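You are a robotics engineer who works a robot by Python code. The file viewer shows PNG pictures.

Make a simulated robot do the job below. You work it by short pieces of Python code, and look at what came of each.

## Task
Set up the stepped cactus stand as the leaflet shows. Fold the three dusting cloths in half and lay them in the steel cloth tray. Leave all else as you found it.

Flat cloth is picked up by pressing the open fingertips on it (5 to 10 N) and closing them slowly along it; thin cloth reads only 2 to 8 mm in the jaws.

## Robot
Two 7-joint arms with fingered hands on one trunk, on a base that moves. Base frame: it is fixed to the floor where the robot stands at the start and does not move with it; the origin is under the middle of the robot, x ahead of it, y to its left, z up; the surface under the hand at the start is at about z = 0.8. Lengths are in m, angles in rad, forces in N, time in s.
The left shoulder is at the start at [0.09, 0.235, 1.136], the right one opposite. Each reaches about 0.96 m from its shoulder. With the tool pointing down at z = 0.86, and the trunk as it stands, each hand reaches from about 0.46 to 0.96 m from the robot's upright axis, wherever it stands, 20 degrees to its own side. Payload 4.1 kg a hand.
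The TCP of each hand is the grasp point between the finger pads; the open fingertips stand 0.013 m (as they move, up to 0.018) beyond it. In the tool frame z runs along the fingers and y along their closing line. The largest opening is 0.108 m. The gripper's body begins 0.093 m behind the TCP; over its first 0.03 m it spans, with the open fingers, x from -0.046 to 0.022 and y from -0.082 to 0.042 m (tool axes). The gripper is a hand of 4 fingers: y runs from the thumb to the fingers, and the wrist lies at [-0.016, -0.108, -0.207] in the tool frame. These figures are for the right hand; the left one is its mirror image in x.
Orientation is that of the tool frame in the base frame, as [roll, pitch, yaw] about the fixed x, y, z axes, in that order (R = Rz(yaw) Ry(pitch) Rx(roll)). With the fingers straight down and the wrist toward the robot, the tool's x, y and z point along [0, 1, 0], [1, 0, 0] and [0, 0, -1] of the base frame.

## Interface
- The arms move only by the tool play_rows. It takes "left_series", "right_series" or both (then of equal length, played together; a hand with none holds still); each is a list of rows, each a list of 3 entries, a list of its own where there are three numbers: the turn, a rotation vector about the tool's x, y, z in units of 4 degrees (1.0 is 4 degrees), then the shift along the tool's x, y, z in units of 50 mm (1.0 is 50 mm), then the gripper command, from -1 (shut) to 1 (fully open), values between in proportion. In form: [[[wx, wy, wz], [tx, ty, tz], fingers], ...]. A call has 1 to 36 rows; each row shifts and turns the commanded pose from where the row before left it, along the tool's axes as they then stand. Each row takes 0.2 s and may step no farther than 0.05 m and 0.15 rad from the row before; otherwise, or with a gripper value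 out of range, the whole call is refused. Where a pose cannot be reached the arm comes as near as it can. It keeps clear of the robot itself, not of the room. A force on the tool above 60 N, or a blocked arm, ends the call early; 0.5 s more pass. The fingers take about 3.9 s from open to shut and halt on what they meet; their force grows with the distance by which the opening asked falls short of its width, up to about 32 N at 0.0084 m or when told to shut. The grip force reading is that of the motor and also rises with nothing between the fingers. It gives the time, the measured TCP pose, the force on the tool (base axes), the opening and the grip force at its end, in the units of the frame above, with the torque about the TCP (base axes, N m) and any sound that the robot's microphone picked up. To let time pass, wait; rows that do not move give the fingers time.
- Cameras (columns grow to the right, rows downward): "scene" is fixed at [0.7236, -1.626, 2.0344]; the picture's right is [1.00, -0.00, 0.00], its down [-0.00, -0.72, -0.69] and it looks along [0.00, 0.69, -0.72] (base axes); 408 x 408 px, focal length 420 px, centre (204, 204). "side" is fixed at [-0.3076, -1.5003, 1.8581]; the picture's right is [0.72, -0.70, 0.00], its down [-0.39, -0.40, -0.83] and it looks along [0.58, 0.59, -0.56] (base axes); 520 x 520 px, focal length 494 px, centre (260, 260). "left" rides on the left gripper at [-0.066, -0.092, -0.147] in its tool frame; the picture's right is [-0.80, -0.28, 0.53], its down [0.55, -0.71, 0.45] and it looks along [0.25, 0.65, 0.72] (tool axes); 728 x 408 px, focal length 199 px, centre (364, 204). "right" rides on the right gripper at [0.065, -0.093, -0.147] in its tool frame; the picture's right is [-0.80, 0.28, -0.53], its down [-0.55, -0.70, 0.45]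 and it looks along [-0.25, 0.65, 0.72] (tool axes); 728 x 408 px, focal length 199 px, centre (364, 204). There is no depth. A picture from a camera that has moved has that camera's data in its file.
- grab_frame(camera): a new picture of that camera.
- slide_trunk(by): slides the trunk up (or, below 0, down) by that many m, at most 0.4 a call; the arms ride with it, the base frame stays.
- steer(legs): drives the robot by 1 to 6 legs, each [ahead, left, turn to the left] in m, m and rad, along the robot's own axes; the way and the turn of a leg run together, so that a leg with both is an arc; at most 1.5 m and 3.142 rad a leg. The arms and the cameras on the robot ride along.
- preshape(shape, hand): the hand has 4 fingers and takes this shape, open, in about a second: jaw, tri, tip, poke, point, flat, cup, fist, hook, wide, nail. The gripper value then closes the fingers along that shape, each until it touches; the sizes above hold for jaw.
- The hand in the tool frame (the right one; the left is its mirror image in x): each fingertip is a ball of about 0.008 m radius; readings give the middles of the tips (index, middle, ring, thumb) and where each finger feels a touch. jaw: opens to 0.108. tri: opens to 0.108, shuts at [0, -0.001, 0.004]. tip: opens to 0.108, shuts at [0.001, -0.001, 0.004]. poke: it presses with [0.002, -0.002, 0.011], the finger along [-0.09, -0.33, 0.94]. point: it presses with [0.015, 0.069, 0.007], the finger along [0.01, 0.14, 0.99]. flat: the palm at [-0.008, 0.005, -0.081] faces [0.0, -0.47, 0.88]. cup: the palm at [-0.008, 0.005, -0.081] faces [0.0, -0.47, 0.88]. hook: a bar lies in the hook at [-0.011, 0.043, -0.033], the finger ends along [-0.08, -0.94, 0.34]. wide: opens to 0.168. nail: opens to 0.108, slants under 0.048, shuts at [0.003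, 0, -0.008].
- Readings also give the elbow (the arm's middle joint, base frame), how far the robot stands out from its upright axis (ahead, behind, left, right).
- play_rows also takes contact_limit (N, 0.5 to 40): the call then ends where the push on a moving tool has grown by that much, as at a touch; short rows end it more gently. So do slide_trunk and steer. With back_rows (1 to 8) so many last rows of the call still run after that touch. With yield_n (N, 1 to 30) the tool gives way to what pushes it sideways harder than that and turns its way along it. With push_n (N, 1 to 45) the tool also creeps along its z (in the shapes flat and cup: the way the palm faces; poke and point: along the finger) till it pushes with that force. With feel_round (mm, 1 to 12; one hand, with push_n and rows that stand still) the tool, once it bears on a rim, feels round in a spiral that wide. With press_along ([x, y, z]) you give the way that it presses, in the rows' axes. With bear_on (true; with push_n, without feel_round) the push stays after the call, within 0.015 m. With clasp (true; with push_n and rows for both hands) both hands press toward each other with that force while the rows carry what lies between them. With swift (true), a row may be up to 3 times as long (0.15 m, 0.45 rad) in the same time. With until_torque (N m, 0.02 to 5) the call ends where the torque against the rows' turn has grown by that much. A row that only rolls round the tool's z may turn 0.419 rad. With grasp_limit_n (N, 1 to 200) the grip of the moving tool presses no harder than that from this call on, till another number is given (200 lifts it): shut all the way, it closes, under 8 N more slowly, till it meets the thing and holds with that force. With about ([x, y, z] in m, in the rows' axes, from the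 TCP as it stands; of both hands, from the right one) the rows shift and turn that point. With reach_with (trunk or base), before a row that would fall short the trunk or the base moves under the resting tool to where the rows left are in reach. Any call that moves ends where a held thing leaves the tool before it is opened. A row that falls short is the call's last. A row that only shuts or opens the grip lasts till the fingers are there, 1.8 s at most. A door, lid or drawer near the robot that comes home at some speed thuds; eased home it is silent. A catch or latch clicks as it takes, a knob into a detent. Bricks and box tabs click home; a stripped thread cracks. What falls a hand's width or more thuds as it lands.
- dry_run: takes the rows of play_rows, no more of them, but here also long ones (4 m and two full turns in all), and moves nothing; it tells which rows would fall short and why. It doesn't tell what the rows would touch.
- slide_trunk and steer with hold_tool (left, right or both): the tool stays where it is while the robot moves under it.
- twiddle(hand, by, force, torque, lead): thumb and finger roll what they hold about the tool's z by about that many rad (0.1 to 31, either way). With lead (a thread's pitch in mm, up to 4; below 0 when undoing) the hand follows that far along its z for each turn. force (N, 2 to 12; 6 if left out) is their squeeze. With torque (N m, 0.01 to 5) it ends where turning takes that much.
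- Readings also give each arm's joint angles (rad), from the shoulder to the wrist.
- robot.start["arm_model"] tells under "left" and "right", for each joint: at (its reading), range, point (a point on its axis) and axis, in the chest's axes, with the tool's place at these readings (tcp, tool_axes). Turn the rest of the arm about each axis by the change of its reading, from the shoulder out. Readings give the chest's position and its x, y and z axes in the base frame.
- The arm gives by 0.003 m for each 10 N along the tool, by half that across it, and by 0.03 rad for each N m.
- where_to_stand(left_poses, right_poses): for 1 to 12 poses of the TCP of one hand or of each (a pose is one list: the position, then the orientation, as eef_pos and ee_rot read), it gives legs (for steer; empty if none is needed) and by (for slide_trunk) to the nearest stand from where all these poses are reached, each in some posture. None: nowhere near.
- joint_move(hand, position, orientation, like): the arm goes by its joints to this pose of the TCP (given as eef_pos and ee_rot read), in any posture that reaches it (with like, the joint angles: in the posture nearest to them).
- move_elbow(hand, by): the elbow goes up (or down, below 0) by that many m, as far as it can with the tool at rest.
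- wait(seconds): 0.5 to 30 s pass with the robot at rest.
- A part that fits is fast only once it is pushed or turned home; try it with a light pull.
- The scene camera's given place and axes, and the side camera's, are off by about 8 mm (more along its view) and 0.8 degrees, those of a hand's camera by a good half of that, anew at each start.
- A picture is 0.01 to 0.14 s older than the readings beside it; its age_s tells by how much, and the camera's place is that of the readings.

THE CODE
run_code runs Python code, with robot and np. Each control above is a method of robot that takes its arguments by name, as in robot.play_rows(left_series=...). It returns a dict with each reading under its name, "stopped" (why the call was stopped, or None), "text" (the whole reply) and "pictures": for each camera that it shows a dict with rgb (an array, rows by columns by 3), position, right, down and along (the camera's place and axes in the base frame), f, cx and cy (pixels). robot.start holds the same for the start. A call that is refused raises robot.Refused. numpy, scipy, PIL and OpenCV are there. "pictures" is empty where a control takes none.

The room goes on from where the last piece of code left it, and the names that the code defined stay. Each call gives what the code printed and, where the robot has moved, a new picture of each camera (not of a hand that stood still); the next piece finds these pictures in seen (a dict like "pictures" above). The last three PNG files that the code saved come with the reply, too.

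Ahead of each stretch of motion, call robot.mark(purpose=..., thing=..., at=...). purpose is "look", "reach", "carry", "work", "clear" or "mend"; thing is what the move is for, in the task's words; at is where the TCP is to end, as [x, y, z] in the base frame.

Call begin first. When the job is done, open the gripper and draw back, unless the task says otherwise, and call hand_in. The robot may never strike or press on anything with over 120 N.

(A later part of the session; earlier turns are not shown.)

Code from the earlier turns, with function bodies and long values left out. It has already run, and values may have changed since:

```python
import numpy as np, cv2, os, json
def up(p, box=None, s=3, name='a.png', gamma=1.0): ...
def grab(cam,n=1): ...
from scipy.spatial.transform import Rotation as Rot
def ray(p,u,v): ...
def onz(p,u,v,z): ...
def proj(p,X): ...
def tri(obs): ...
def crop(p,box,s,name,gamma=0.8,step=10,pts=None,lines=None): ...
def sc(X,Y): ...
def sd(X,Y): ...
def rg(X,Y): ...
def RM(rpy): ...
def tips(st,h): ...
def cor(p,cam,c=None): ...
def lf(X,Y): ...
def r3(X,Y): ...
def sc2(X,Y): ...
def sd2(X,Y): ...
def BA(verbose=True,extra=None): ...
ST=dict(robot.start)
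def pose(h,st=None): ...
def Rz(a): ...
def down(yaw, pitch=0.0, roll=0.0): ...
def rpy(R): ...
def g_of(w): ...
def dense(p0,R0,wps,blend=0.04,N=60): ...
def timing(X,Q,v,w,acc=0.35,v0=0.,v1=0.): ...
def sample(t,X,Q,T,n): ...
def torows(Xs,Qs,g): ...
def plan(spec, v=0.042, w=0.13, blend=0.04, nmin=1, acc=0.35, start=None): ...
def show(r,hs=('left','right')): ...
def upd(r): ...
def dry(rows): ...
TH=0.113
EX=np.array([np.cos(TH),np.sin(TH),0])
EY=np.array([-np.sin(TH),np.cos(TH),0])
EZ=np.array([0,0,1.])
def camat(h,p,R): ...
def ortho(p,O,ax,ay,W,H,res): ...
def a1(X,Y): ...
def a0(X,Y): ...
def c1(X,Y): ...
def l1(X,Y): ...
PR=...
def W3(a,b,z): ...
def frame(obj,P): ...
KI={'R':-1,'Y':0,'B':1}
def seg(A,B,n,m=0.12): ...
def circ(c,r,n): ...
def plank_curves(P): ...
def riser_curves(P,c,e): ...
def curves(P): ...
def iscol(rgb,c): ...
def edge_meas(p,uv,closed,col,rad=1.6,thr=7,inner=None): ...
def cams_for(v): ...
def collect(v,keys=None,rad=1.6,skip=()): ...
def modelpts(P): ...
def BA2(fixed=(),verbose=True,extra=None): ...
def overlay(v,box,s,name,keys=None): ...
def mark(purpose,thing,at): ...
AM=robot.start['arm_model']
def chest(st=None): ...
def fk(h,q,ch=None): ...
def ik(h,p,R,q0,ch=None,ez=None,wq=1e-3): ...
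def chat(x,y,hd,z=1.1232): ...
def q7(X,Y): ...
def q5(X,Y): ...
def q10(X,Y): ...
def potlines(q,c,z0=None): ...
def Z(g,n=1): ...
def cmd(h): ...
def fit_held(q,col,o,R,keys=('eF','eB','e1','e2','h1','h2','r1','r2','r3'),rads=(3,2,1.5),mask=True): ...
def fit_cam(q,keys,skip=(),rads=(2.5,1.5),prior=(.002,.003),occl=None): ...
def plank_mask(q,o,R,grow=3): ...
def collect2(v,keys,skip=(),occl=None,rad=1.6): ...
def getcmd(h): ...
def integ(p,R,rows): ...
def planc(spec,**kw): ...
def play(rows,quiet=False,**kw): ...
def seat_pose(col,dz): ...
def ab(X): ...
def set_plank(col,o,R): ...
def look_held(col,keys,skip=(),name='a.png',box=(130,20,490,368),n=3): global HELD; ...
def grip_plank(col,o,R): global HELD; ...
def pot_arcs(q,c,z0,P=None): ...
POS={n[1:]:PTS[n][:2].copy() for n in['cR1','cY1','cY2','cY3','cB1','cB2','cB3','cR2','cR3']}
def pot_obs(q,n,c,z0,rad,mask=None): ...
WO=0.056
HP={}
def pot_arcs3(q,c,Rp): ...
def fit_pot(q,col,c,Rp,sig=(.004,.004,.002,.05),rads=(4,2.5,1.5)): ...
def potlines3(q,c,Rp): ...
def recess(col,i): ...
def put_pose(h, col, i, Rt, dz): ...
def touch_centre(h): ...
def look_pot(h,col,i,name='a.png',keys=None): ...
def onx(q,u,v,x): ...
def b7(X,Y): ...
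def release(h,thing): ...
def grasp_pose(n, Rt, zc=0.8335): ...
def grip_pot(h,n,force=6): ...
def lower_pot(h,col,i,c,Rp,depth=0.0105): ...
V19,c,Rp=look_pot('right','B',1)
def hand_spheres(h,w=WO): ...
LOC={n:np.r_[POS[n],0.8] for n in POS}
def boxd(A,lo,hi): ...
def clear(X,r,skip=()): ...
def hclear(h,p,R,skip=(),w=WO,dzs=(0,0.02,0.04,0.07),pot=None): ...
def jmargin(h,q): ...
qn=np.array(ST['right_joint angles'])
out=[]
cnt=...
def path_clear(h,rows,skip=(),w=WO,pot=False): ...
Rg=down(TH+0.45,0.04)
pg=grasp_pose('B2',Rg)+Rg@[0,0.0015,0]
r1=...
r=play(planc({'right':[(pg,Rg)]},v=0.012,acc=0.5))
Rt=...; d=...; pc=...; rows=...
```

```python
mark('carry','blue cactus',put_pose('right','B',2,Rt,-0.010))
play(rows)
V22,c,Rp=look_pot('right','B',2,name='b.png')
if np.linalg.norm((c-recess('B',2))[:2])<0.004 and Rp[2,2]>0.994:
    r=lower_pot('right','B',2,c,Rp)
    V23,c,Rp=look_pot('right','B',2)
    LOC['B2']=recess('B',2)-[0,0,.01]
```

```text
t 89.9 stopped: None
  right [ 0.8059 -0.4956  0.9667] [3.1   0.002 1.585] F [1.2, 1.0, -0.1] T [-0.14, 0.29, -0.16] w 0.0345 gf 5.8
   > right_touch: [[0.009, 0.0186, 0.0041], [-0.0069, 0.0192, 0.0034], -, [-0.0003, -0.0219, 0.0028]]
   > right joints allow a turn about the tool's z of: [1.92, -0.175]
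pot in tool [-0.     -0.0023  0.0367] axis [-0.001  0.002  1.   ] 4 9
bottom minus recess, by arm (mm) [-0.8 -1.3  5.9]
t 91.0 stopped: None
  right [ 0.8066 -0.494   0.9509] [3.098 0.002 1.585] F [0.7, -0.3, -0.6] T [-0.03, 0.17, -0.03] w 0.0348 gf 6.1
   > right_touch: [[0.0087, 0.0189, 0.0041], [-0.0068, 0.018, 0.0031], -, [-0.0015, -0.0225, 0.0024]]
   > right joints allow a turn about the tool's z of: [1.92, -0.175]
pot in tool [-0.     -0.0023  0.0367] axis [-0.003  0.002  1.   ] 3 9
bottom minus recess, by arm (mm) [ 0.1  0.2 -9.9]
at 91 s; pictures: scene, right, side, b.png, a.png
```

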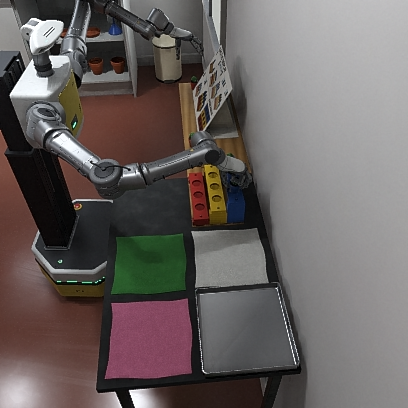

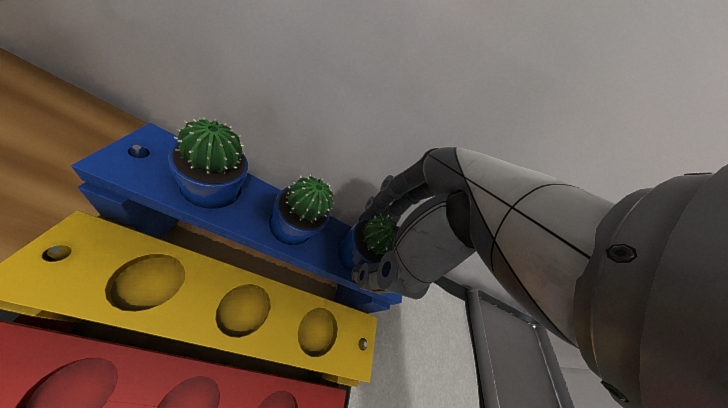

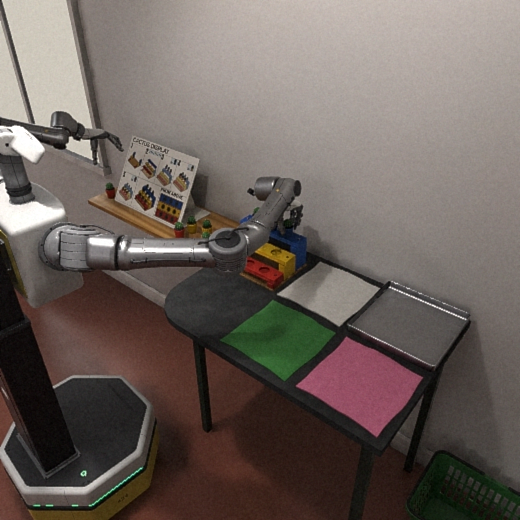

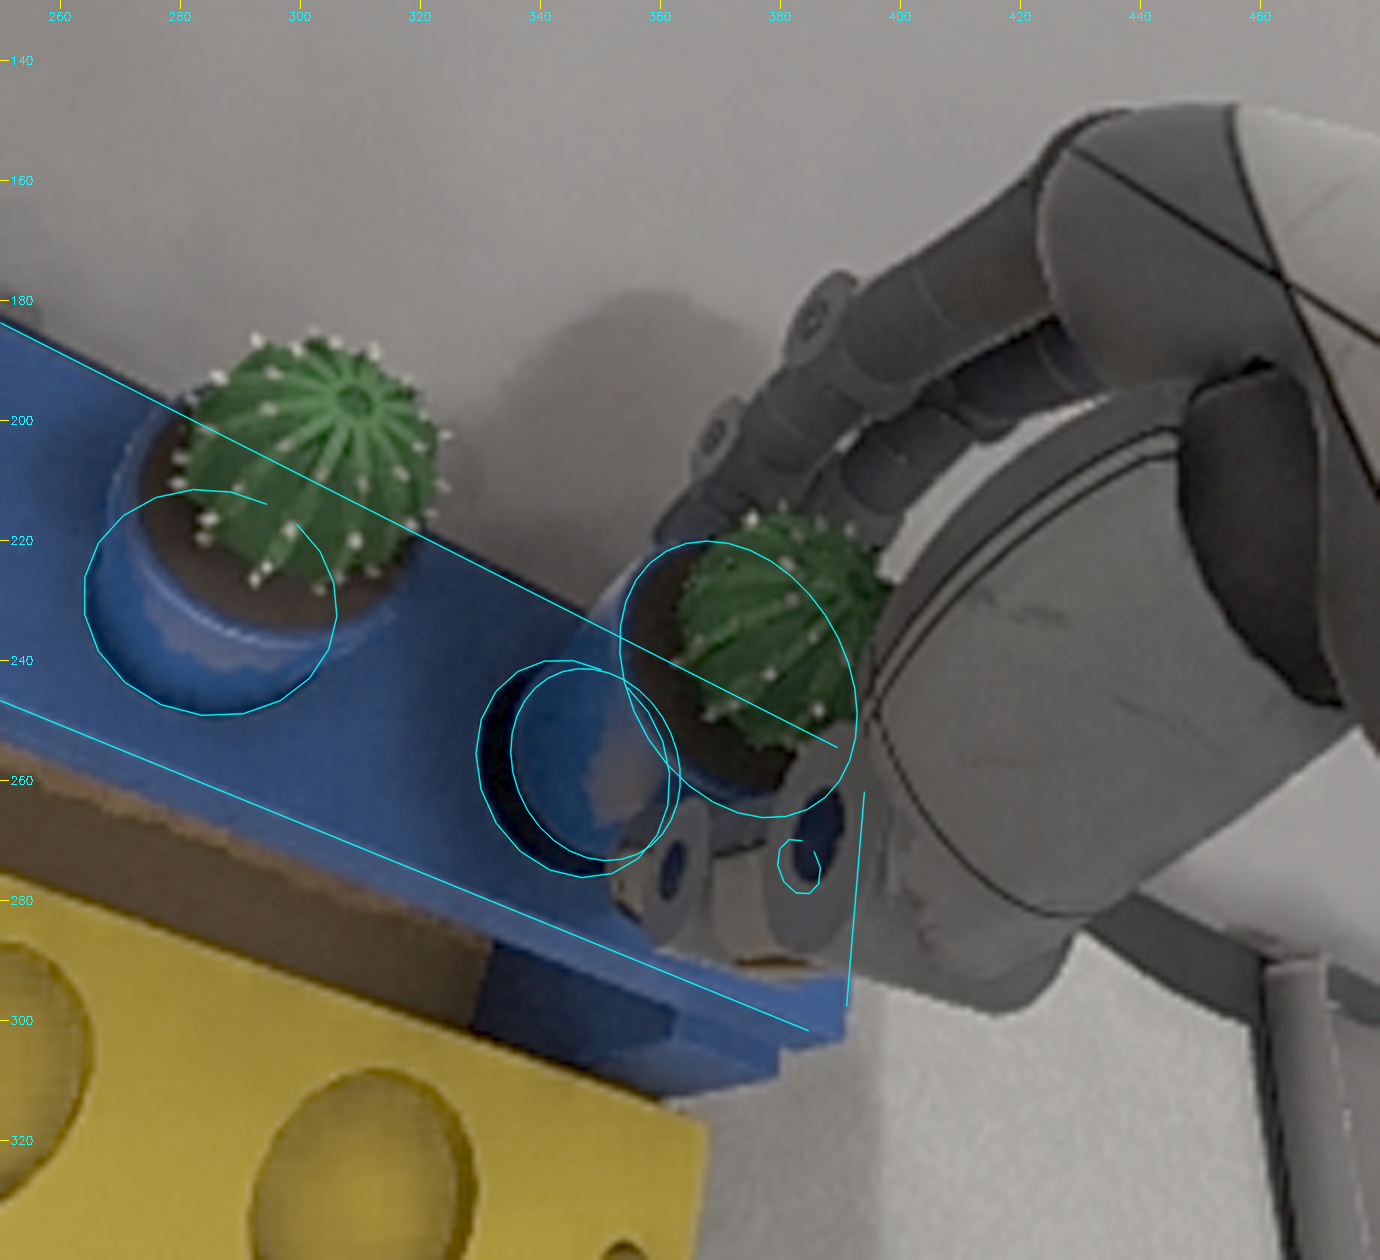

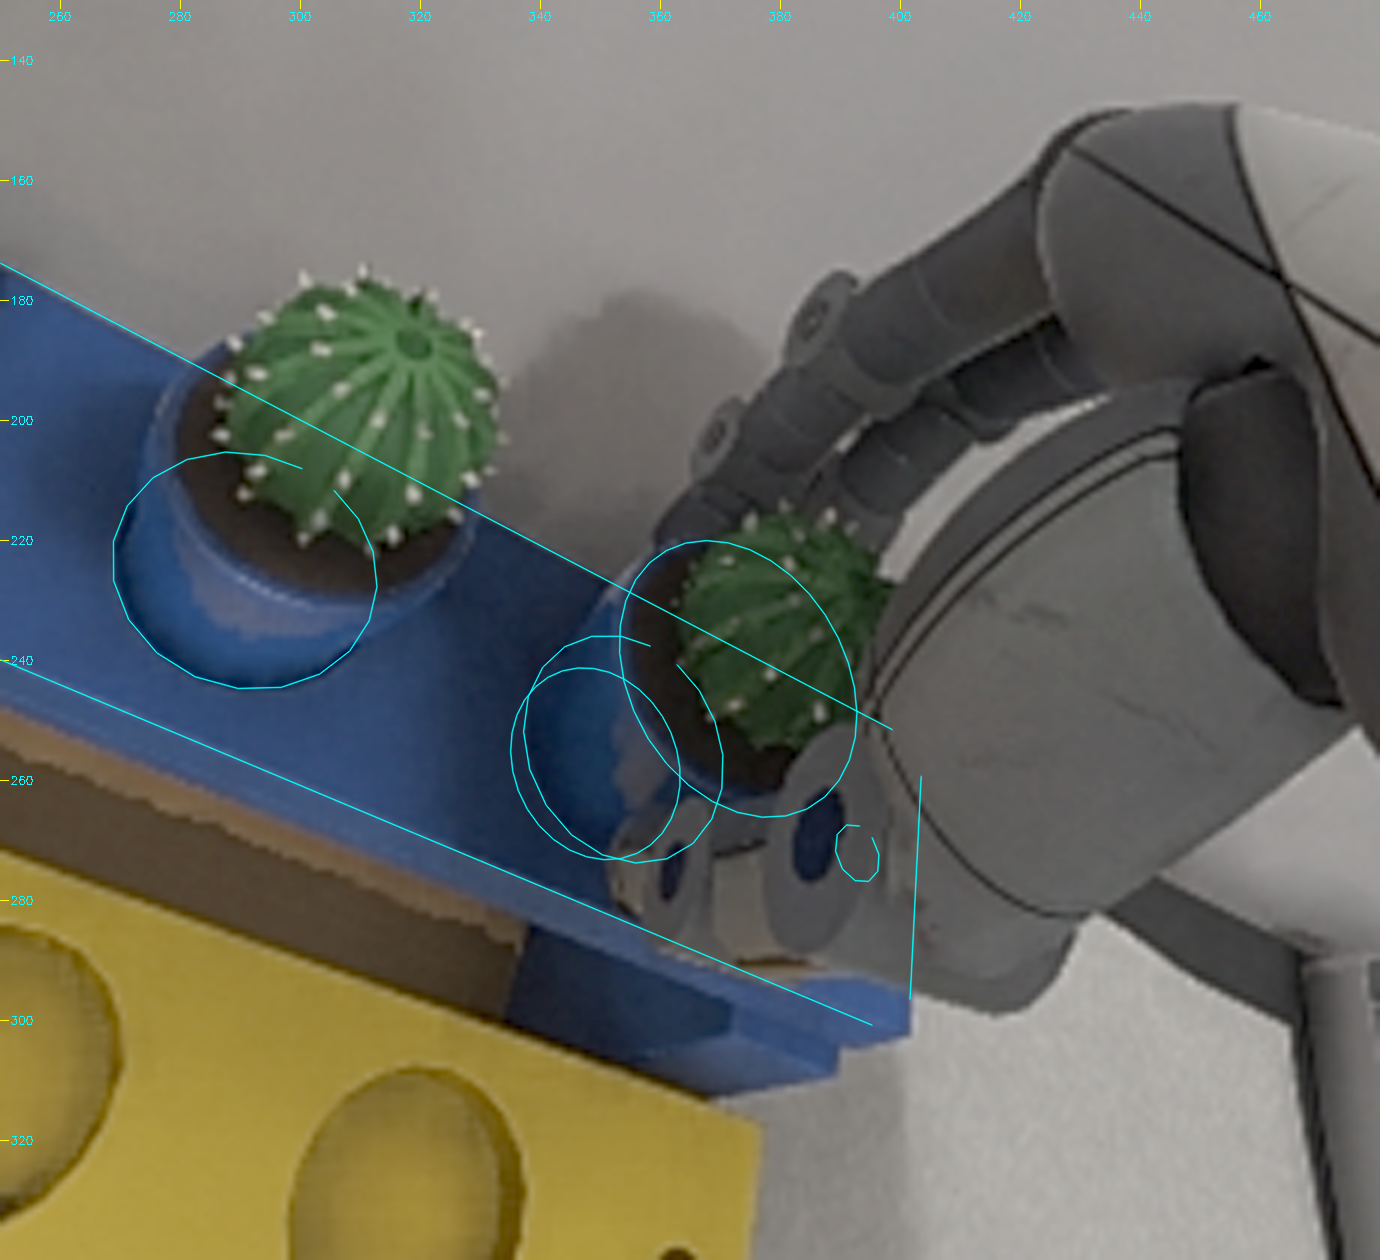

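```python
LOC0=dict(LOC)
def at_pose(c,Rt,zc=0.0335): return c+[0,0,zc]-Rt@[0.,-0.0005,0.0037]
def scan(h,c,skip,yaws,pt=0.,ro=0.,w=0.054):
    print('   ',[(round(float(y),2),round(float(d)*1000),k) for y in yaws for d,k in [hclear(h,at_pose(c,down(TH+y,pt,ro)),down(TH+y,pt,ro),skip=skip,w=w)]])
Y=np.arange(-1.6,0.61,0.2)
for n,i in(('Y3',0),('Y2',1),('Y1',2),('R1',0)):
    print('pick',n); scan('right',LOC[n],(n,),Y)
    LOC[n]=recess(n[0],i)-[0,0,.01]
    print('put',n,i); scan('right',LOC[n],(n,),Y)
print('left hand')
for n in('R2','R3'):
    print('pick',n); scan('left',LOC[n],(n,),np.arange(-1.2,0.61,0.2)); scan('left',LOC[n],(n,),np.arange(-1.2,0.61,0.2),pt=0.2)
    keep=LOC.pop(n)
for i in(0,1,2):
    for oth in([],[i-1],[i+1],[i-1,i+1]):
        if any(j<0 or j>2 for j in oth): continue
        for k in('R1','R2','R3'): LOC.pop(k,None)
        for j in oth: LOC['R%d'%(j+1)]=recess('R',j)-[0,0,.01]
        print('left put',i,'with',oth); scan('left',recess('R',i)-[0,0,.01],(),np.arange(-1.6,-0.5,0.2))
LOC=dict(LOC0)
```

```text
pick Y3
    [(-1.6, 24, 'top'), (-1.4, 24, 'top'), (-1.2, 24, 'top'), (-1.0, 24, 'top'), (-0.8, 24, 'top'), (-0.6, 24, 'top'), (-0.4, 24, 'top'), (-0.2, 24, 'top'), (-0.0, 24, 'top'), (0.2, 20, 'Y2'), (0.4, 15, 'Y2'), (0.6, 14, 'Y2')]
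put Y3 0
    [(-1.6, 14, 'plY'), (-1.4, 12, 'plB'), (-1.2, 4, 'plB'), (-1.0, -3, 'plB'), (-0.8, -8, 'plB'), (-0.6, -10, 'plB'), (-0.4, -13, 'plB'), (-0.2, -13, 'plB'), (-0.0, -15, 'plB'), (0.2, -18, 'B3'), (0.4, -15, 'plB'), (0.6, -13, 'plB')]
pick Y2
    [(-1.6, -7, 'leaf'), (-1.4, -19, 'leaf'), (-1.2, -8, 'leaf'), (-1.0, 3, 'Y1'), (-0.8, 11, 'Y1'), (-0.6, 19, 'Y1'), (-0.4, 24, 'top'), (-0.2, 24, 'top'), (-0.0, 24, 'top'), (0.2, 24, 'top'), (0.4, 24, 'top'), (0.6, 24, 'top')]
put Y2 1
    [(-1.6, -7, 'Y3'), (-1.4, -4, 'Y3'), (-1.2, 2, 'Y3'), (-1.0, -3, 'plB'), (-0.8, -9, 'plB'), (-0.6, -11, 'plB'), (-0.4, -13, 'plB'), (-0.2, -14, 'B1'), (-0.0, -15, 'plB'), (0.2, -18, 'B1'), (0.4, -15, 'plB'), (0.6, -13, 'plB')]
pick Y1
    [(-1.6, -28, 'leaf'), (-1.4, -11, 'leaf'), (-1.2, -2, 'leaf'), (-1.0, 5, 'leaf'), (-0.8, 8, 'R1'), (-0.6, 0, 'R1'), (-0.4, -7, 'R1'), (-0.2, -11, 'R1'), (-0.0, -10, 'R1'), (0.2, -3, 'R1'), (0.4, 4, 'leaf'), (0.6, -4, 'leaf')]
put Y1 2
    [(-1.6, -7, 'Y2'), (-1.4, -4, 'Y2'), (-1.2, 2, 'Y2'), (-1.0, -4, 'plB'), (-0.8, -9, 'plB'), (-0.6, -11, 'plB'), (-0.4, -14, 'plB'), (-0.2, -15, 'B2'), (-0.0, -16, 'plB'), (0.2, -19, 'B2'), (0.4, -16, 'plB'), (0.6, -13, 'plB')]
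pick R1
    [(-1.6, 24, 'top'), (-1.4, 24, 'top'), (-1.2, 24, 'top'), (-1.0, 24, 'top'), (-0.8, 24, 'top'), (-0.6, 24, 'top'), (-0.4, 24, 'top'), (-0.2, 24, 'top'), (-0.0, 18, 'leaf'), (0.2, 11, 'leaf'), (0.4, 8, 'leaf'), (0.6, 7, 'leaf')]
put R1 0
    [(-1.6, 14, 'plR'), (-1.4, 12, 'plY'), (-1.2, 4, 'plY'), (-1.0, -3, 'plY'), (-0.8, -9, 'plY'), (-0.6, -11, 'plY'), (-0.4, -13, 'plY'), (-0.2, -15, 'Y3'), (-0.0, -15, 'Y3'), (0.2, -19, 'Y3'), (0.4, -15, 'plY'), (0.6, -13, 'plY')]
left hand
pick R2
    [(-1.2, -15, 'leaf'), (-1.0, -13, 'leaf'), (-0.8, -15, 'leaf'), (-0.6, -9, 'leaf'), (-0.4, -1, 'leaf'), (-0.2, 8, 'leaf'), (-0.0, 17, 'leaf'), (0.2, 24, 'top'), (0.4, 24, 'top'), (0.6, 24, 'top')]
    [(-1.2, -10, 'leaf'), (-1.0, -8, 'leaf'), (-0.8, -7, 'leaf'), (-0.6, -3, 'leaf'), (-0.4, 3, 'leaf'), (-0.2, 10, 'leaf'), (-0.0, 18, 'leaf'), (0.2, 18, 'top'), (0.4, 18, 'top'), (0.6, 18, 'top')]
pick R3
    [(-1.2, -15, 'leaf'), (-1.0, -12, 'leaf'), (-0.8, -8, 'leaf'), (-0.6, -1, 'leaf'), (-0.4, 7, 'leaf'), (-0.2, 6, 'wall'), (-0.0, 7, 'wall'), (0.2, 5, 'leaf'), (0.4, -10, 'leaf'), (0.6, -28, 'leaf')]
    [(-1.2, -7, 'leaf'), (-1.0, -5, 'leaf'), (-0.8, -1, 'leaf'), (-0.6, 4, 'leaf'), (-0.4, 10, 'leaf'), (-0.2, 15, 'wall'), (-0.0, 16, 'wall'), (0.2, 12, 'leaf'), (0.4, -1, 'leaf'), (0.6, -18, 'leaf')]
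left put 0 with []
    [(-1.6, 7, 'Y3'), (-1.4, 6, 'Y3'), (-1.2, 2, 'Y3'), (-1.0, -5, 'plY'), (-0.8, -11, 'plY'), (-0.6, -13, 'plY')]
left put 0 with [1]
    [(-1.6, -11, 'R2'), (-1.4, -8, 'R2'), (-1.2, -6, 'R2'), (-1.0, -5, 'plY'), (-0.8, -11, 'plY'), (-0.6, -13, 'plY')]
left put 1 with []
    [(-1.6, 7, 'Y2'), (-1.4, 6, 'Y2'), (-1.2, 2, 'plY'), (-1.0, -5, 'plY'), (-0.8, -11, 'plY'), (-0.6, -13, 'plY')]
left put 1 with [0]
    [(-1.6, -6, 'R1'), (-1.4, -6, 'R1'), (-1.2, -1, 'R1'), (-1.0, -5, 'plY'), (-0.8, -11, 'plY'), (-0.6, -13, 'plY')]
left put 1 with [2]
    [(-1.6, -11, 'R3'), (-1.4, -8, 'R3'), (-1.2, -6, 'R3'), (-1.0, -5, 'plY'), (-0.8, -11, 'plY'), (-0.6, -13, 'plY')]
left put 1 with [0, 2]
    [(-1.6, -11, 'R3'), (-1.4, -8, 'R3'), (-1.2, -6, 'R3'), (-1.0, -5, 'plY'), (-0.8, -11, 'plY'), (-0.6, -13, 'plY')]
left put 2 with []
    [(-1.6, 7, 'Y1'), (-1.4, 6, 'Y1'), (-1.2, 1, 'plY'), (-1.0, -6, 'plY'), (-0.8, -12, 'plY'), (-0.6, -14, 'plY')]
left put 2 with [1]
    [(-1.6, -6, 'R2'), (-1.4, -6, 'R2'), (-1.2, -1, 'R2'), (-1.0, -6, 'plY'), (-0.8, -12, 'plY'), (-0.6, -14, 'plY')]
at 91 s; pictures: none, as the robot has not moved
```

```python
def self_clear(h,Rt,zc):
    S=hand_spheres(h,0.038); p=at_pose(np.zeros(3),Rt,zc); X=p+S[:,:3]@Rt.T
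    rho=np.linalg.norm(X[:,:2],axis=1)
    return (np.hypot(rho,X[:,2]-0.058)-0.0175-S[:,3]).min()
def search(h,c,skip,yaws,pts,ros,w=0.049,zc=0.032,top=12,q0=None,ch=None):
    out=[]
    for yw in yaws:
        for pt in pts:
            for ro in ros:
                Rt=down(TH+yw,pt,ro); d,k=hclear(h,at_pose(c,Rt,zc),Rt,skip=skip,w=w); out.append((min(d,0.02),k,yw,pt,ro,self_clear(h,Rt,zc)))
    out.sort(key=lambda o:-o[0]+0.002*abs(o[3])+0.002*abs(o[4]))
    for d,k,yw,pt,ro,sc_ in out[:top]:
        s=''
        if q0 is not None:
            Rt=down(TH+yw,pt,ro); qq,e,J=ik(h,at_pose(c,Rt,zc),Rt,q0,ch=ch); s=(qq.round(2),round(e,3),round(jmargin(h,qq),2))
        print('  ',round(d*1000,1),k,'yaw',round(yw,2),'pitch',pt,'roll',ro,'self',round(sc_*1000,1),s)
LOC=dict(LOC0); LOC['Y3']=recess('Y',0)-[0,0,.01]; LOC.pop('Y2')
qn=np.array(ST['right_joint angles'])
search('right',recess('Y',1)-[0,0,.01],(),np.arange(-1.6,-0.5,0.1),(-0.2,-0.1,0,0.1),(0,0.15,0.3,0.45,0.6,0.75),q0=qn,top=16)
print('pitch 0 only')
search('right',recess('Y',1)-[0,0,.01],(),np.arange(-1.6,-0.5,0.1),(0,),(0,0.15,0.3,0.45),q0=qn,top=8)
print('left')
LOC['Y2']=recess('Y',1)-[0,0,.01];LOC['Y1']=recess('Y',2)-[0,0,.01];LOC['R1']=recess('R',0)-[0,0,.01]
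ql=np.array(ST['left_joint angles'])
search('left',recess('R',1)-[0,0,.01],(),np.arange(-1.6,-0.5,0.1),(-0.1,0,0.1),(0,0.15,0.3,0.45,0.6,0.75),q0=ql,top=12)
LOC=dict(LOC0)
```

```text
8.8 Y3 yaw -1.2 pitch 0 roll 0.3 self 8.0 (array([ 1.1 ,  0.95, -0.84,  1.63, -2.44,  1.71, -1.26]), np.float64(0.0), 0.3)
   9.2 Y3 yaw -1.2 pitch 0.1 roll 0.45 self 6.0 (array([ 0.97,  0.94, -0.73,  1.78, -2.65,  1.71, -1.2 ]), np.float64(0.0), 0.21)
   8.9 plY yaw -1.2 pitch 0 roll 0.45 self 8.3 (array([ 0.98,  0.96, -0.73,  1.73, -2.53,  1.65, -1.19]), np.float64(0.0), 0.33)
   8.8 plY yaw -1.2 pitch 0.1 roll 0.6 self 5.5 (array([ 0.83,  0.93, -0.6 ,  1.87, -2.76,  1.63, -1.17]), np.float64(0.0), 0.1)
   8.4 plY yaw -1.3 pitch 0.1 roll 0.75 self 5.1 (array([ 0.82,  0.94, -0.65,  1.93, -2.86,  1.62, -0.96]), np.float64(0.0), 0.0)
   8.4 plY yaw -1.2 pitch 0.1 roll 0.75 self 5.1 (array([ 0.72,  0.92, -0.52,  1.94, -2.86,  1.53, -1.11]), np.float64(0.0), 0.0)
   8.4 plY yaw -1.1 pitch 0.1 roll 0.75 self 5.1 (array([ 0.63,  0.89, -0.39,  1.94, -2.84,  1.43, -1.27]), np.float64(0.0), 0.03)
   7.7 plY yaw -1.3 pitch 0 roll 0.6 self 7.9 (array([ 0.88,  0.92, -0.62,  1.82, -2.69,  1.68, -1.07]), np.float64(0.0), 0.18)
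   7.7 plY yaw -1.2 pitch 0 roll 0.6 self 7.9 (array([ 0.85,  0.95, -0.59,  1.83, -2.64,  1.59, -1.15]), np.float64(0.0), 0.22)
   7.9 plB yaw -1.1 pitch 0.1 roll 0.6 self 5.5 (array([ 0.8 ,  0.95, -0.56,  1.87, -2.72,  1.53, -1.25]), np.float64(0.0), 0.14)
   7.6 plB yaw -1.1 pitch 0 roll 0.6 self 7.9 (array([ 0.82,  0.98, -0.58,  1.82, -2.59,  1.49, -1.23]), np.float64(0.0), 0.27)
   6.6 Y3 yaw -1.2 pitch 0 roll 0.15 self 7.4 (array([ 1.2 ,  0.91, -0.93,  1.51, -2.37,  1.77, -1.34]), np.float64(0.0), 0.23)
   7.3 plB yaw -1.1 pitch 0.1 roll 0.45 self 6.0 (array([ 0.94,  0.97, -0.7 ,  1.8 , -2.62,  1.61, -1.28]), np.float64(0.0), 0.24)
   7.0 Y3 yaw -1.2 pitch 0.1 roll 0.3 self 6.6 (array([ 1.09,  0.92, -0.84,  1.68, -2.56,  1.77, -1.26]), np.float64(0.0), 0.24)
   7.1 plB yaw -1.1 pitch 0 roll 0.45 self 8.3 (array([ 0.96,  1.  , -0.71,  1.74, -2.5 ,  1.56, -1.27]), np.float64(0.0), 0.37)
   6.9 plY yaw -1.3 pitch -0.1 roll 0.3 self 5.6 (array([ 1.13,  0.95, -0.85,  1.56, -2.34,  1.72, -1.18]), np.float64(0.0), 0.29)
pitch 0 only
   8.8 Y3 yaw -1.2 pitch 0 roll 0.3 self 8.0 (array([ 1.1 ,  0.95, -0.84,  1.63, -2.44,  1.71, -1.26]), np.float64(0.0), 0.3)
   8.9 plY yaw -1.2 pitch 0 roll 0.45 self 8.3 (array([ 0.98,  0.96, -0.73,  1.73, -2.53,  1.65, -1.19]), np.float64(0.0), 0.33)
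   6.6 Y3 yaw -1.2 pitch 0 roll 0.15 self 7.4 (array([ 1.2 ,  0.91, -0.93,  1.51, -2.37,  1.77, -1.34]), np.float64(0.0), 0.23)
   7.1 plB yaw -1.1 pitch 0 roll 0.45 self 8.3 (array([ 0.96,  1.  , -0.71,  1.74, -2.5 ,  1.56, -1.27]), np.float64(0.0), 0.37)
   6.9 Y3 yaw -1.3 pitch 0 roll 0.45 self 8.3 (array([ 1.01,  0.93, -0.74,  1.72, -2.56,  1.73, -1.11]), np.float64(0.0), 0.27)
   5.8 plB yaw -1.1 pitch 0 roll 0.3 self 8.0 (array([ 1.08,  0.98, -0.83,  1.65, -2.42,  1.64, -1.34]), np.float64(0.0), 0.37)
   5.6 Y3 yaw -1.3 pitch 0 roll 0.3 self 8.0 (array([ 1.12,  0.92, -0.85,  1.6 , -2.46,  1.78, -1.18]), np.float64(0.0), 0.22)
   4.6 plB yaw -1.0 pitch 0 roll 0.45 self 8.3 (array([ 0.94,  1.03, -0.7 ,  1.74, -2.45,  1.47, -1.36]), np.float64(0.0), 0.41)
left
   8.4 R1 yaw -1.2 pitch 0.1 roll 0.75 self 0.5 (array([ 1.37, -0.05, -1.46,  1.31,  0.27, -1.2 ,  0.64]), np.float64(0.0), 0.35)
   8.3 plY yaw -1.1 pitch 0.1 roll 0.75 self 0.5 (array([ 1.4 , -0.09, -1.48,  1.25,  0.3 , -1.27,  0.71]), np.float64(0.0), 0.31)
   7.6 plR yaw -1.2 pitch 0 roll 0.6 self -0.3 (array([ 1.44, -0.04, -1.43,  1.28,  0.54, -1.15,  0.56]), np.float64(0.0), 0.36)
   7.5 R1 yaw -1.2 pitch 0.1 roll 0.6 self -0.5 (array([ 1.38, -0.01, -1.41,  1.33,  0.4 , -1.13,  0.63]), np.float64(0.0), 0.39)
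   7.5 plY yaw -1.1 pitch 0.1 roll 0.6 self -0.5 (array([ 1.4 , -0.05, -1.43,  1.29,  0.4 , -1.2 ,  0.71]), np.float64(0.0), 0.35)
   7.2 plY yaw -1.1 pitch 0 roll 0.6 self -0.3 (array([ 1.46, -0.08, -1.44,  1.23,  0.54, -1.22,  0.64]), np.float64(0.0), 0.32)
   6.8 R1 yaw -1.2 pitch 0 roll 0.45 self -0.2 (array([ 1.45, -0.01, -1.38,  1.28,  0.68, -1.09,  0.54]), np.float64(0.0), 0.39)
   6.5 plY yaw -1.2 pitch -0.1 roll 0.3 self 1.7 (array([ 1.5 , -0.04, -1.32,  1.15,  0.95, -1.09,  0.4 ]), np.float64(0.0), 0.36)
   6.3 plY yaw -1.1 pitch 0.1 roll 0.45 self -0.5 (array([ 1.39, -0.01, -1.38,  1.31,  0.51, -1.13,  0.7 ]), np.float64(0.0), 0.39)
   6.6 plR yaw -1.2 pitch 0 roll 0.75 self 0.8 (array([ 1.43, -0.07, -1.48,  1.27,  0.41, -1.22,  0.57]), np.float64(0.0), 0.33)
   6.6 plR yaw -1.1 pitch 0 roll 0.75 self 0.8 (array([ 1.46, -0.12, -1.49,  1.21,  0.44, -1.28,  0.63]), np.float64(0.0), 0.28)
   6.5 R1 yaw -1.3 pitch 0 roll 0.75 self 0.8 (array([ 1.41, -0.03, -1.47,  1.32,  0.4 , -1.15,  0.5 ]), np.float64(0.0), 0.37)
at 91 s; pictures: none, as the robot has not moved
```

```python
Vs=grab('scene',8); Vd=grab('side',8)
p,Rt=pose('right'); S=hand_spheres('right',0.040); X=p+S[:,:3]@Rt.T
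def circles(q,X,r):
    uv=proj(q,X); z=(X-q['position'])@q['along']; t=np.linspace(0,2*np.pi,17)
    return [u+np.stack([np.cos(t),np.sin(t)],1)*rr*q['f']/zz for u,rr,zz in zip(uv,r,z)]
idx=[i for i in range(len(S)) if i%5 in(0,4)]
q=cor(Vs,'scene'); crop(q,(205,140,265,205),18,'a.png',gamma=0.55,lines=circles(q,X[idx],S[idx,3])); crop(q,(205,140,265,205),18,'b.png',gamma=0.55)
q=cor(Vd,'side'); crop(q,(240,165,320,255),14,'c.png',gamma=0.55,lines=circles(q,X[idx],S[idx,3]))
print(ST['right_fingertips'])
```

```text
[[0.0091, 0.0241, 0.0049], [-0.0097, 0.024, 0.0039], [-0.0268, -0.0056, -0.0713], [-0.0027, -0.0282, 0.0032]]
at 91 s; pictures: a.png, b.png, c.png
```

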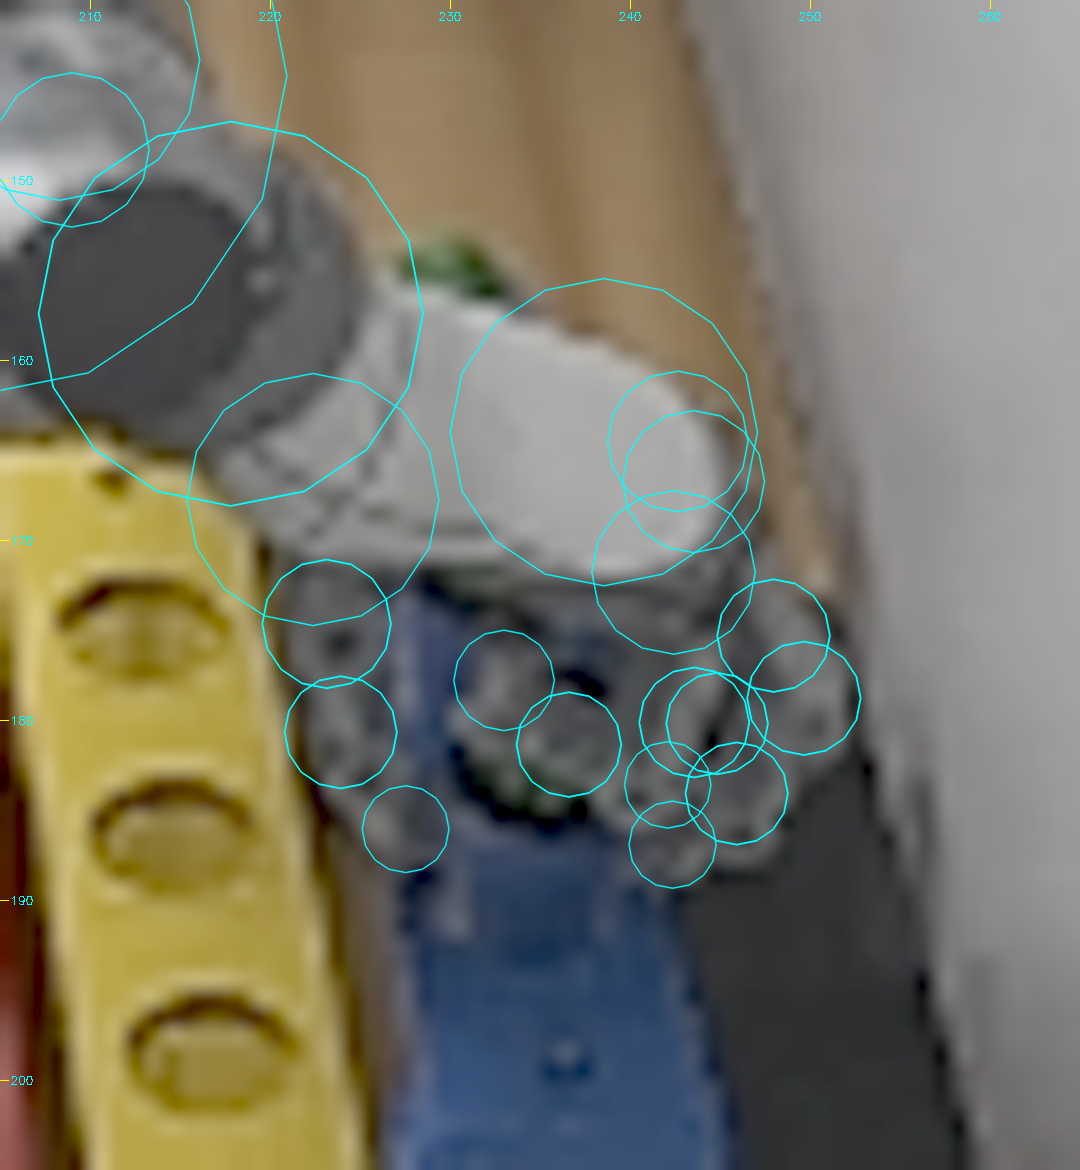

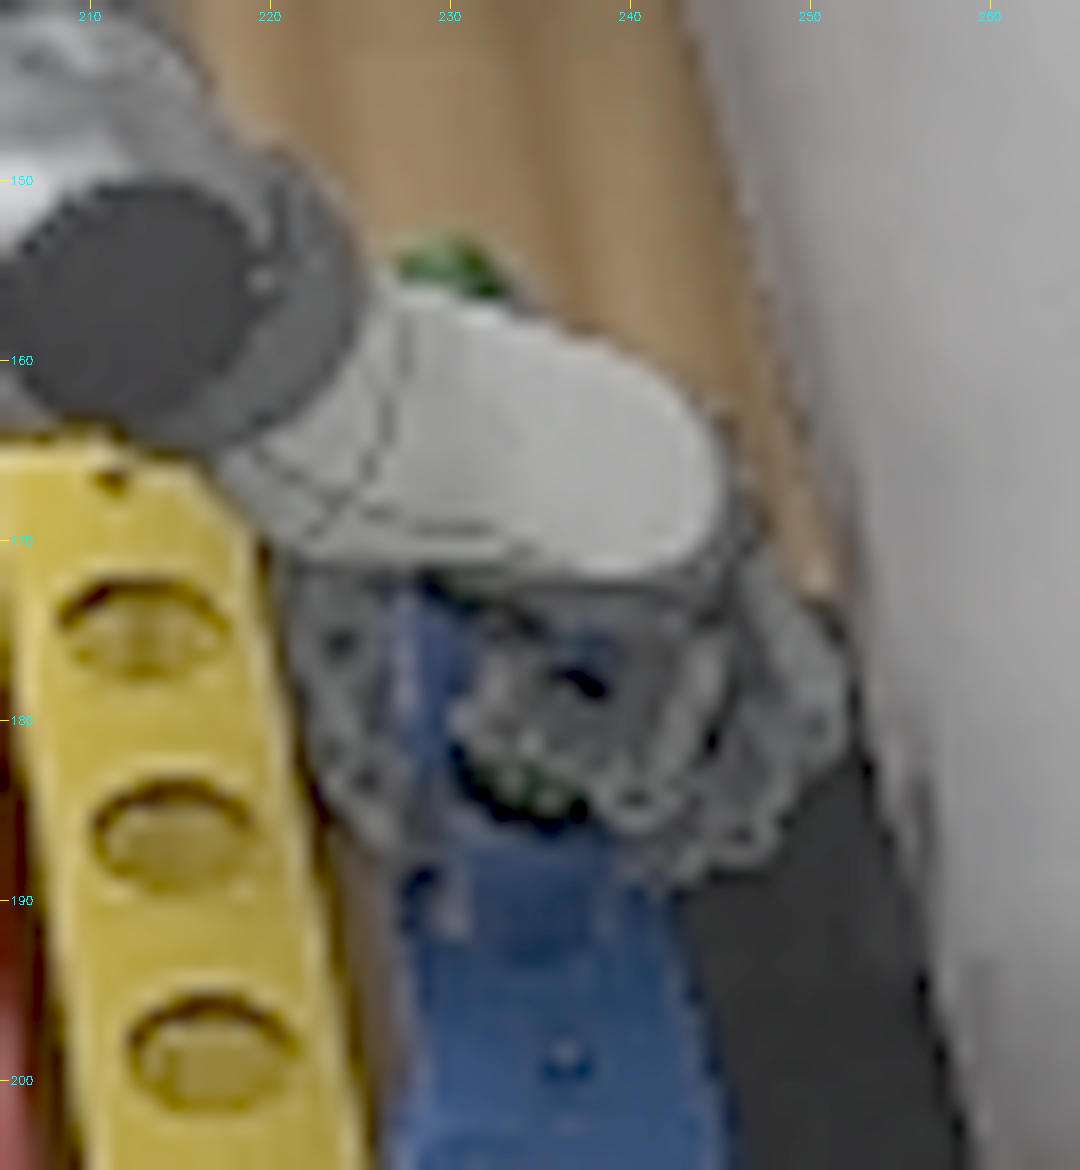

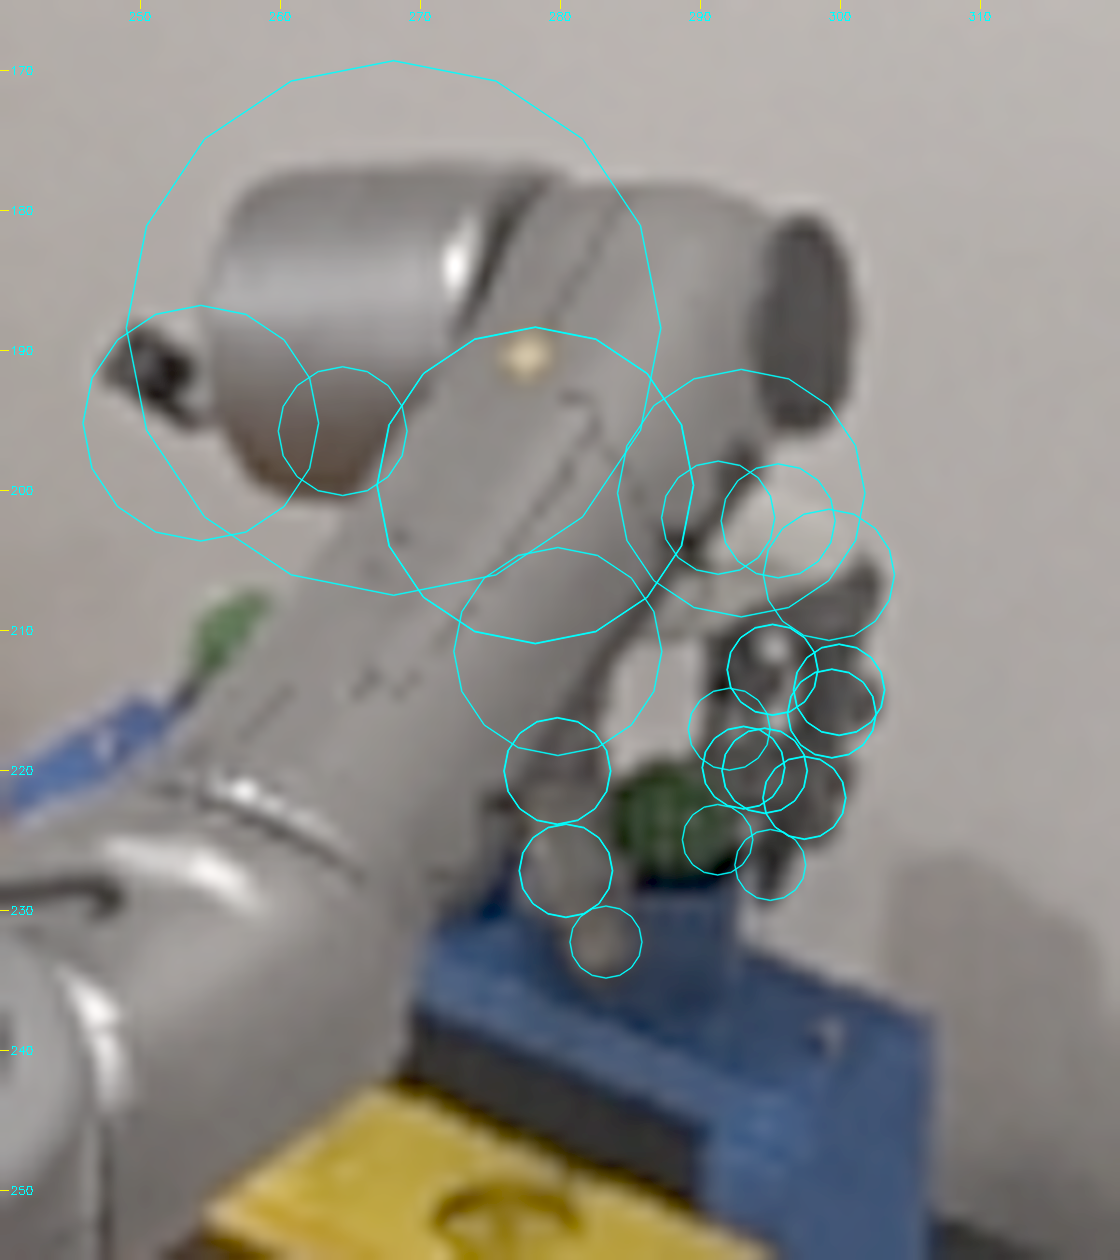

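```python
def hand_spheres(h,w=WO):
    d=(w-0.056)/2
    ch=[[(-0.003,-0.0354-d,0.003,.009),(-0.002,-0.045-d*.7,-0.022,.0115),(-0.002,-0.045-d*.4,-0.054,.0125),(-0.005,-0.042,-0.09,.022)],
        [(0.009,0.0355+d,0.004,.009),(0.009,0.043+d*.7,-0.013,.0105),(0.009,0.050+d*.2,-0.037,.0115),(0.009,0.028,-0.09,.014)],
        [(-0.009,0.0355+d,0.004,.009),(-0.009,0.046+d*.7,-0.010,.0105),(-0.009,0.055+d*.2,-0.036,.0115),(-0.009,0.03,-0.095,.014)],
        [(-0.027,-0.007,-0.065,.009),(-0.027,-0.004,-0.048,.0095),(-0.027,0.022,-0.039,.0105),(-0.03,0.025,-0.09,.016)],
        [(-0.013,0.012,-0.112,.03),(-0.013,-0.06,-0.145,.037),(-0.016,-0.108,-0.207,.06)],
        [(0.02,-0.09,-0.16,.015),(0.065,-0.097,-0.155,.022)]]
    S=[]
    for c_ in ch:
        c_=np.array(c_)
        for a_,b_ in zip(c_[:-1],c_[1:]): S+=list(np.linspace(a_,b_,5))
    S=np.array(S)
    if h=='left': S[:,0]*=-1
    return S
def release(h,thing,w=WO):
    pc,Rc=getcmd(h); mark('clear',thing,pc+[0,0,0.06])
    return play({h+'_series':Z(g_of(w))},quiet=True)
def view_pots(h,names,name='a.png',box=(180,100,520,400),s=4,refit=None):
    V=grab(h,3); q=cor(V,h); L=[]
    if refit:
        c,Rp,k,e,M=fit_pot(q,refit[0],LOC[refit],np.eye(3),sig=(.004,.004,.0003,.005),rads=(5,3,1.5)); print('refit',refit,ab(c)-ab(LOC[refit]),k,round(e,2))
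    crop(q,box,s,name,step=20,lines=sum([potlines3(q,LOC[n],np.eye(3)) for n in names if (LOC[n]-q['position'])@q['along']>0.04],[]),gamma=0.6,pts=M if refit and len(M) else None)
    return V,(c if refit else None)
for n in('Y2','Y1'):
    LOC=dict(LOC0); LOC.pop('Y3'); 
    if n=='Y1': LOC.pop('Y2')
    print(n); search('right',LOC[n],(n,),np.arange(-1.3,0.7,0.1),(0,),(0.3,0.45),w=0.054,top=7,q0=qn)
LOC=dict(LOC0)
release('right','blue cactus')
pc,Rc=getcmd('right'); RYP=down(TH-1.2,0,0.32); pg=at_pose(LOC['Y3'],RYP,0.032)
rows=planc({'right':[(pc+[0,0,0.07],None),(W3(0.66,-0.47,1.03),down(TH-0.5,0,0.1)),(pg+[0,0,0.14],down(TH-1.1,0,0.3)),(pg+[0,0,0.065],RYP)]},v=0.035,blend=[0.015,0.05,0.05],acc=0.3)
d=path_clear('right',rows,skip=('B2',))
if 'every row' in dry(rows)['text'] and d>0.005:
    mark('reach','yellow cactus',pg)
    play(rows)
    V24,c=view_pots('right',('Y3','Y2','Y1','R1'),refit='Y3')
```

```text
Y2
   20.0 top yaw -0.6 pitch 0 roll 0.3 self 7.8 (array([ 1.14,  0.46, -0.94,  1.5 , -2.6 ,  1.51, -1.48]), np.float64(0.0), 0.26)
   20.0 top yaw -0.5 pitch 0 roll 0.3 self 7.8 (array([ 1.13,  0.48, -0.93,  1.5 , -2.57,  1.44, -1.58]), np.float64(0.0), 0.29)
   20.0 top yaw -0.4 pitch 0 roll 0.3 self 7.8 (array([ 1.12,  0.51, -0.93,  1.5 , -2.53,  1.37, -1.68]), np.float64(0.0), 0.33)
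   20.0 top yaw -0.3 pitch 0 roll 0.3 self 7.8 (array([ 1.11,  0.53, -0.92,  1.5 , -2.48,  1.29, -1.78]), np.float64(0.0), 0.39)
   20.0 top yaw -0.2 pitch 0 roll 0.3 self 7.8 (array([ 1.11,  0.55, -0.93,  1.48, -2.41,  1.21, -1.9 ]), np.float64(0.0), 0.45)
   20.0 top yaw -0.1 pitch 0 roll 0.3 self 7.8 (array([ 1.11,  0.57, -0.93,  1.45, -2.34,  1.14, -2.02]), np.float64(0.0), 0.52)
   20.0 top yaw 0.0 pitch 0 roll 0.3 self 7.8 (array([ 1.11,  0.58, -0.95,  1.42, -2.25,  1.07, -2.15]), np.float64(0.0), 0.61)
Y1
   10.1 leaf yaw 0.5 pitch 0 roll 0.45 self 8.3 (array([ 1.08,  0.46, -0.9 ,  1.15, -1.72,  0.92, -2.94]), np.float64(0.0), 0.06)
   9.6 R1 yaw 0.4 pitch 0 roll 0.45 self 8.3 (array([ 1.09,  0.48, -0.93,  1.22, -1.82,  0.88, -2.75]), np.float64(0.0), 0.25)
   8.9 R1 yaw 0.4 pitch 0 roll 0.3 self 7.8 (array([ 1.15,  0.49, -0.99,  1.27, -1.96,  0.94, -2.64]), np.float64(0.0), 0.36)
   8.9 leaf yaw 0.5 pitch 0 roll 0.3 self 7.8 (array([ 1.15,  0.47, -0.98,  1.21, -1.86,  0.93, -2.83]), np.float64(0.0), 0.18)
   7.6 leaf yaw 0.6 pitch 0 roll 0.45 self 8.3 (array([ 1.15,  0.5 , -1.06,  1.15, -1.57,  0.85, -3.  ]), np.float64(0.008), 0.0)
   6.5 leaf yaw -1.0 pitch 0 roll 0.3 self 7.8 (array([ 1.27,  0.21, -1.02,  1.31, -2.67,  1.81, -1.07]), np.float64(0.0), 0.2)
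   6.5 R1 yaw 0.3 pitch 0 roll 0.45 self 8.3 (array([ 1.09,  0.5 , -0.95,  1.28, -1.93,  0.88, -2.55]), np.float64(0.0), 0.45)
path clearance (0.0185, 'plB', 0)
16 rows: every row is in reach
right fingertips at the last pose, as now bent (base frame): [[0.684, -0.237, 0.898], [0.668, -0.245, 0.893], [0.615, -0.224, 0.948], [0.64, -0.179, 0.896]]
t 96.3 stopped: None
  right [ 0.658  -0.2096  0.8998] [ 3.142 -0.321  0.487] F [0.8, 1.1, -0.7] T [-0.08, 0.09, -0.17] w 0.0559 gf 0.0
   > right joints allow a turn about the tool's z of: [4.712, -3.665]
refit Y3 [-0.001  -0.0009  0.    ] 11 0.1
at 96 s; pictures: scene, right, side, a.png
```

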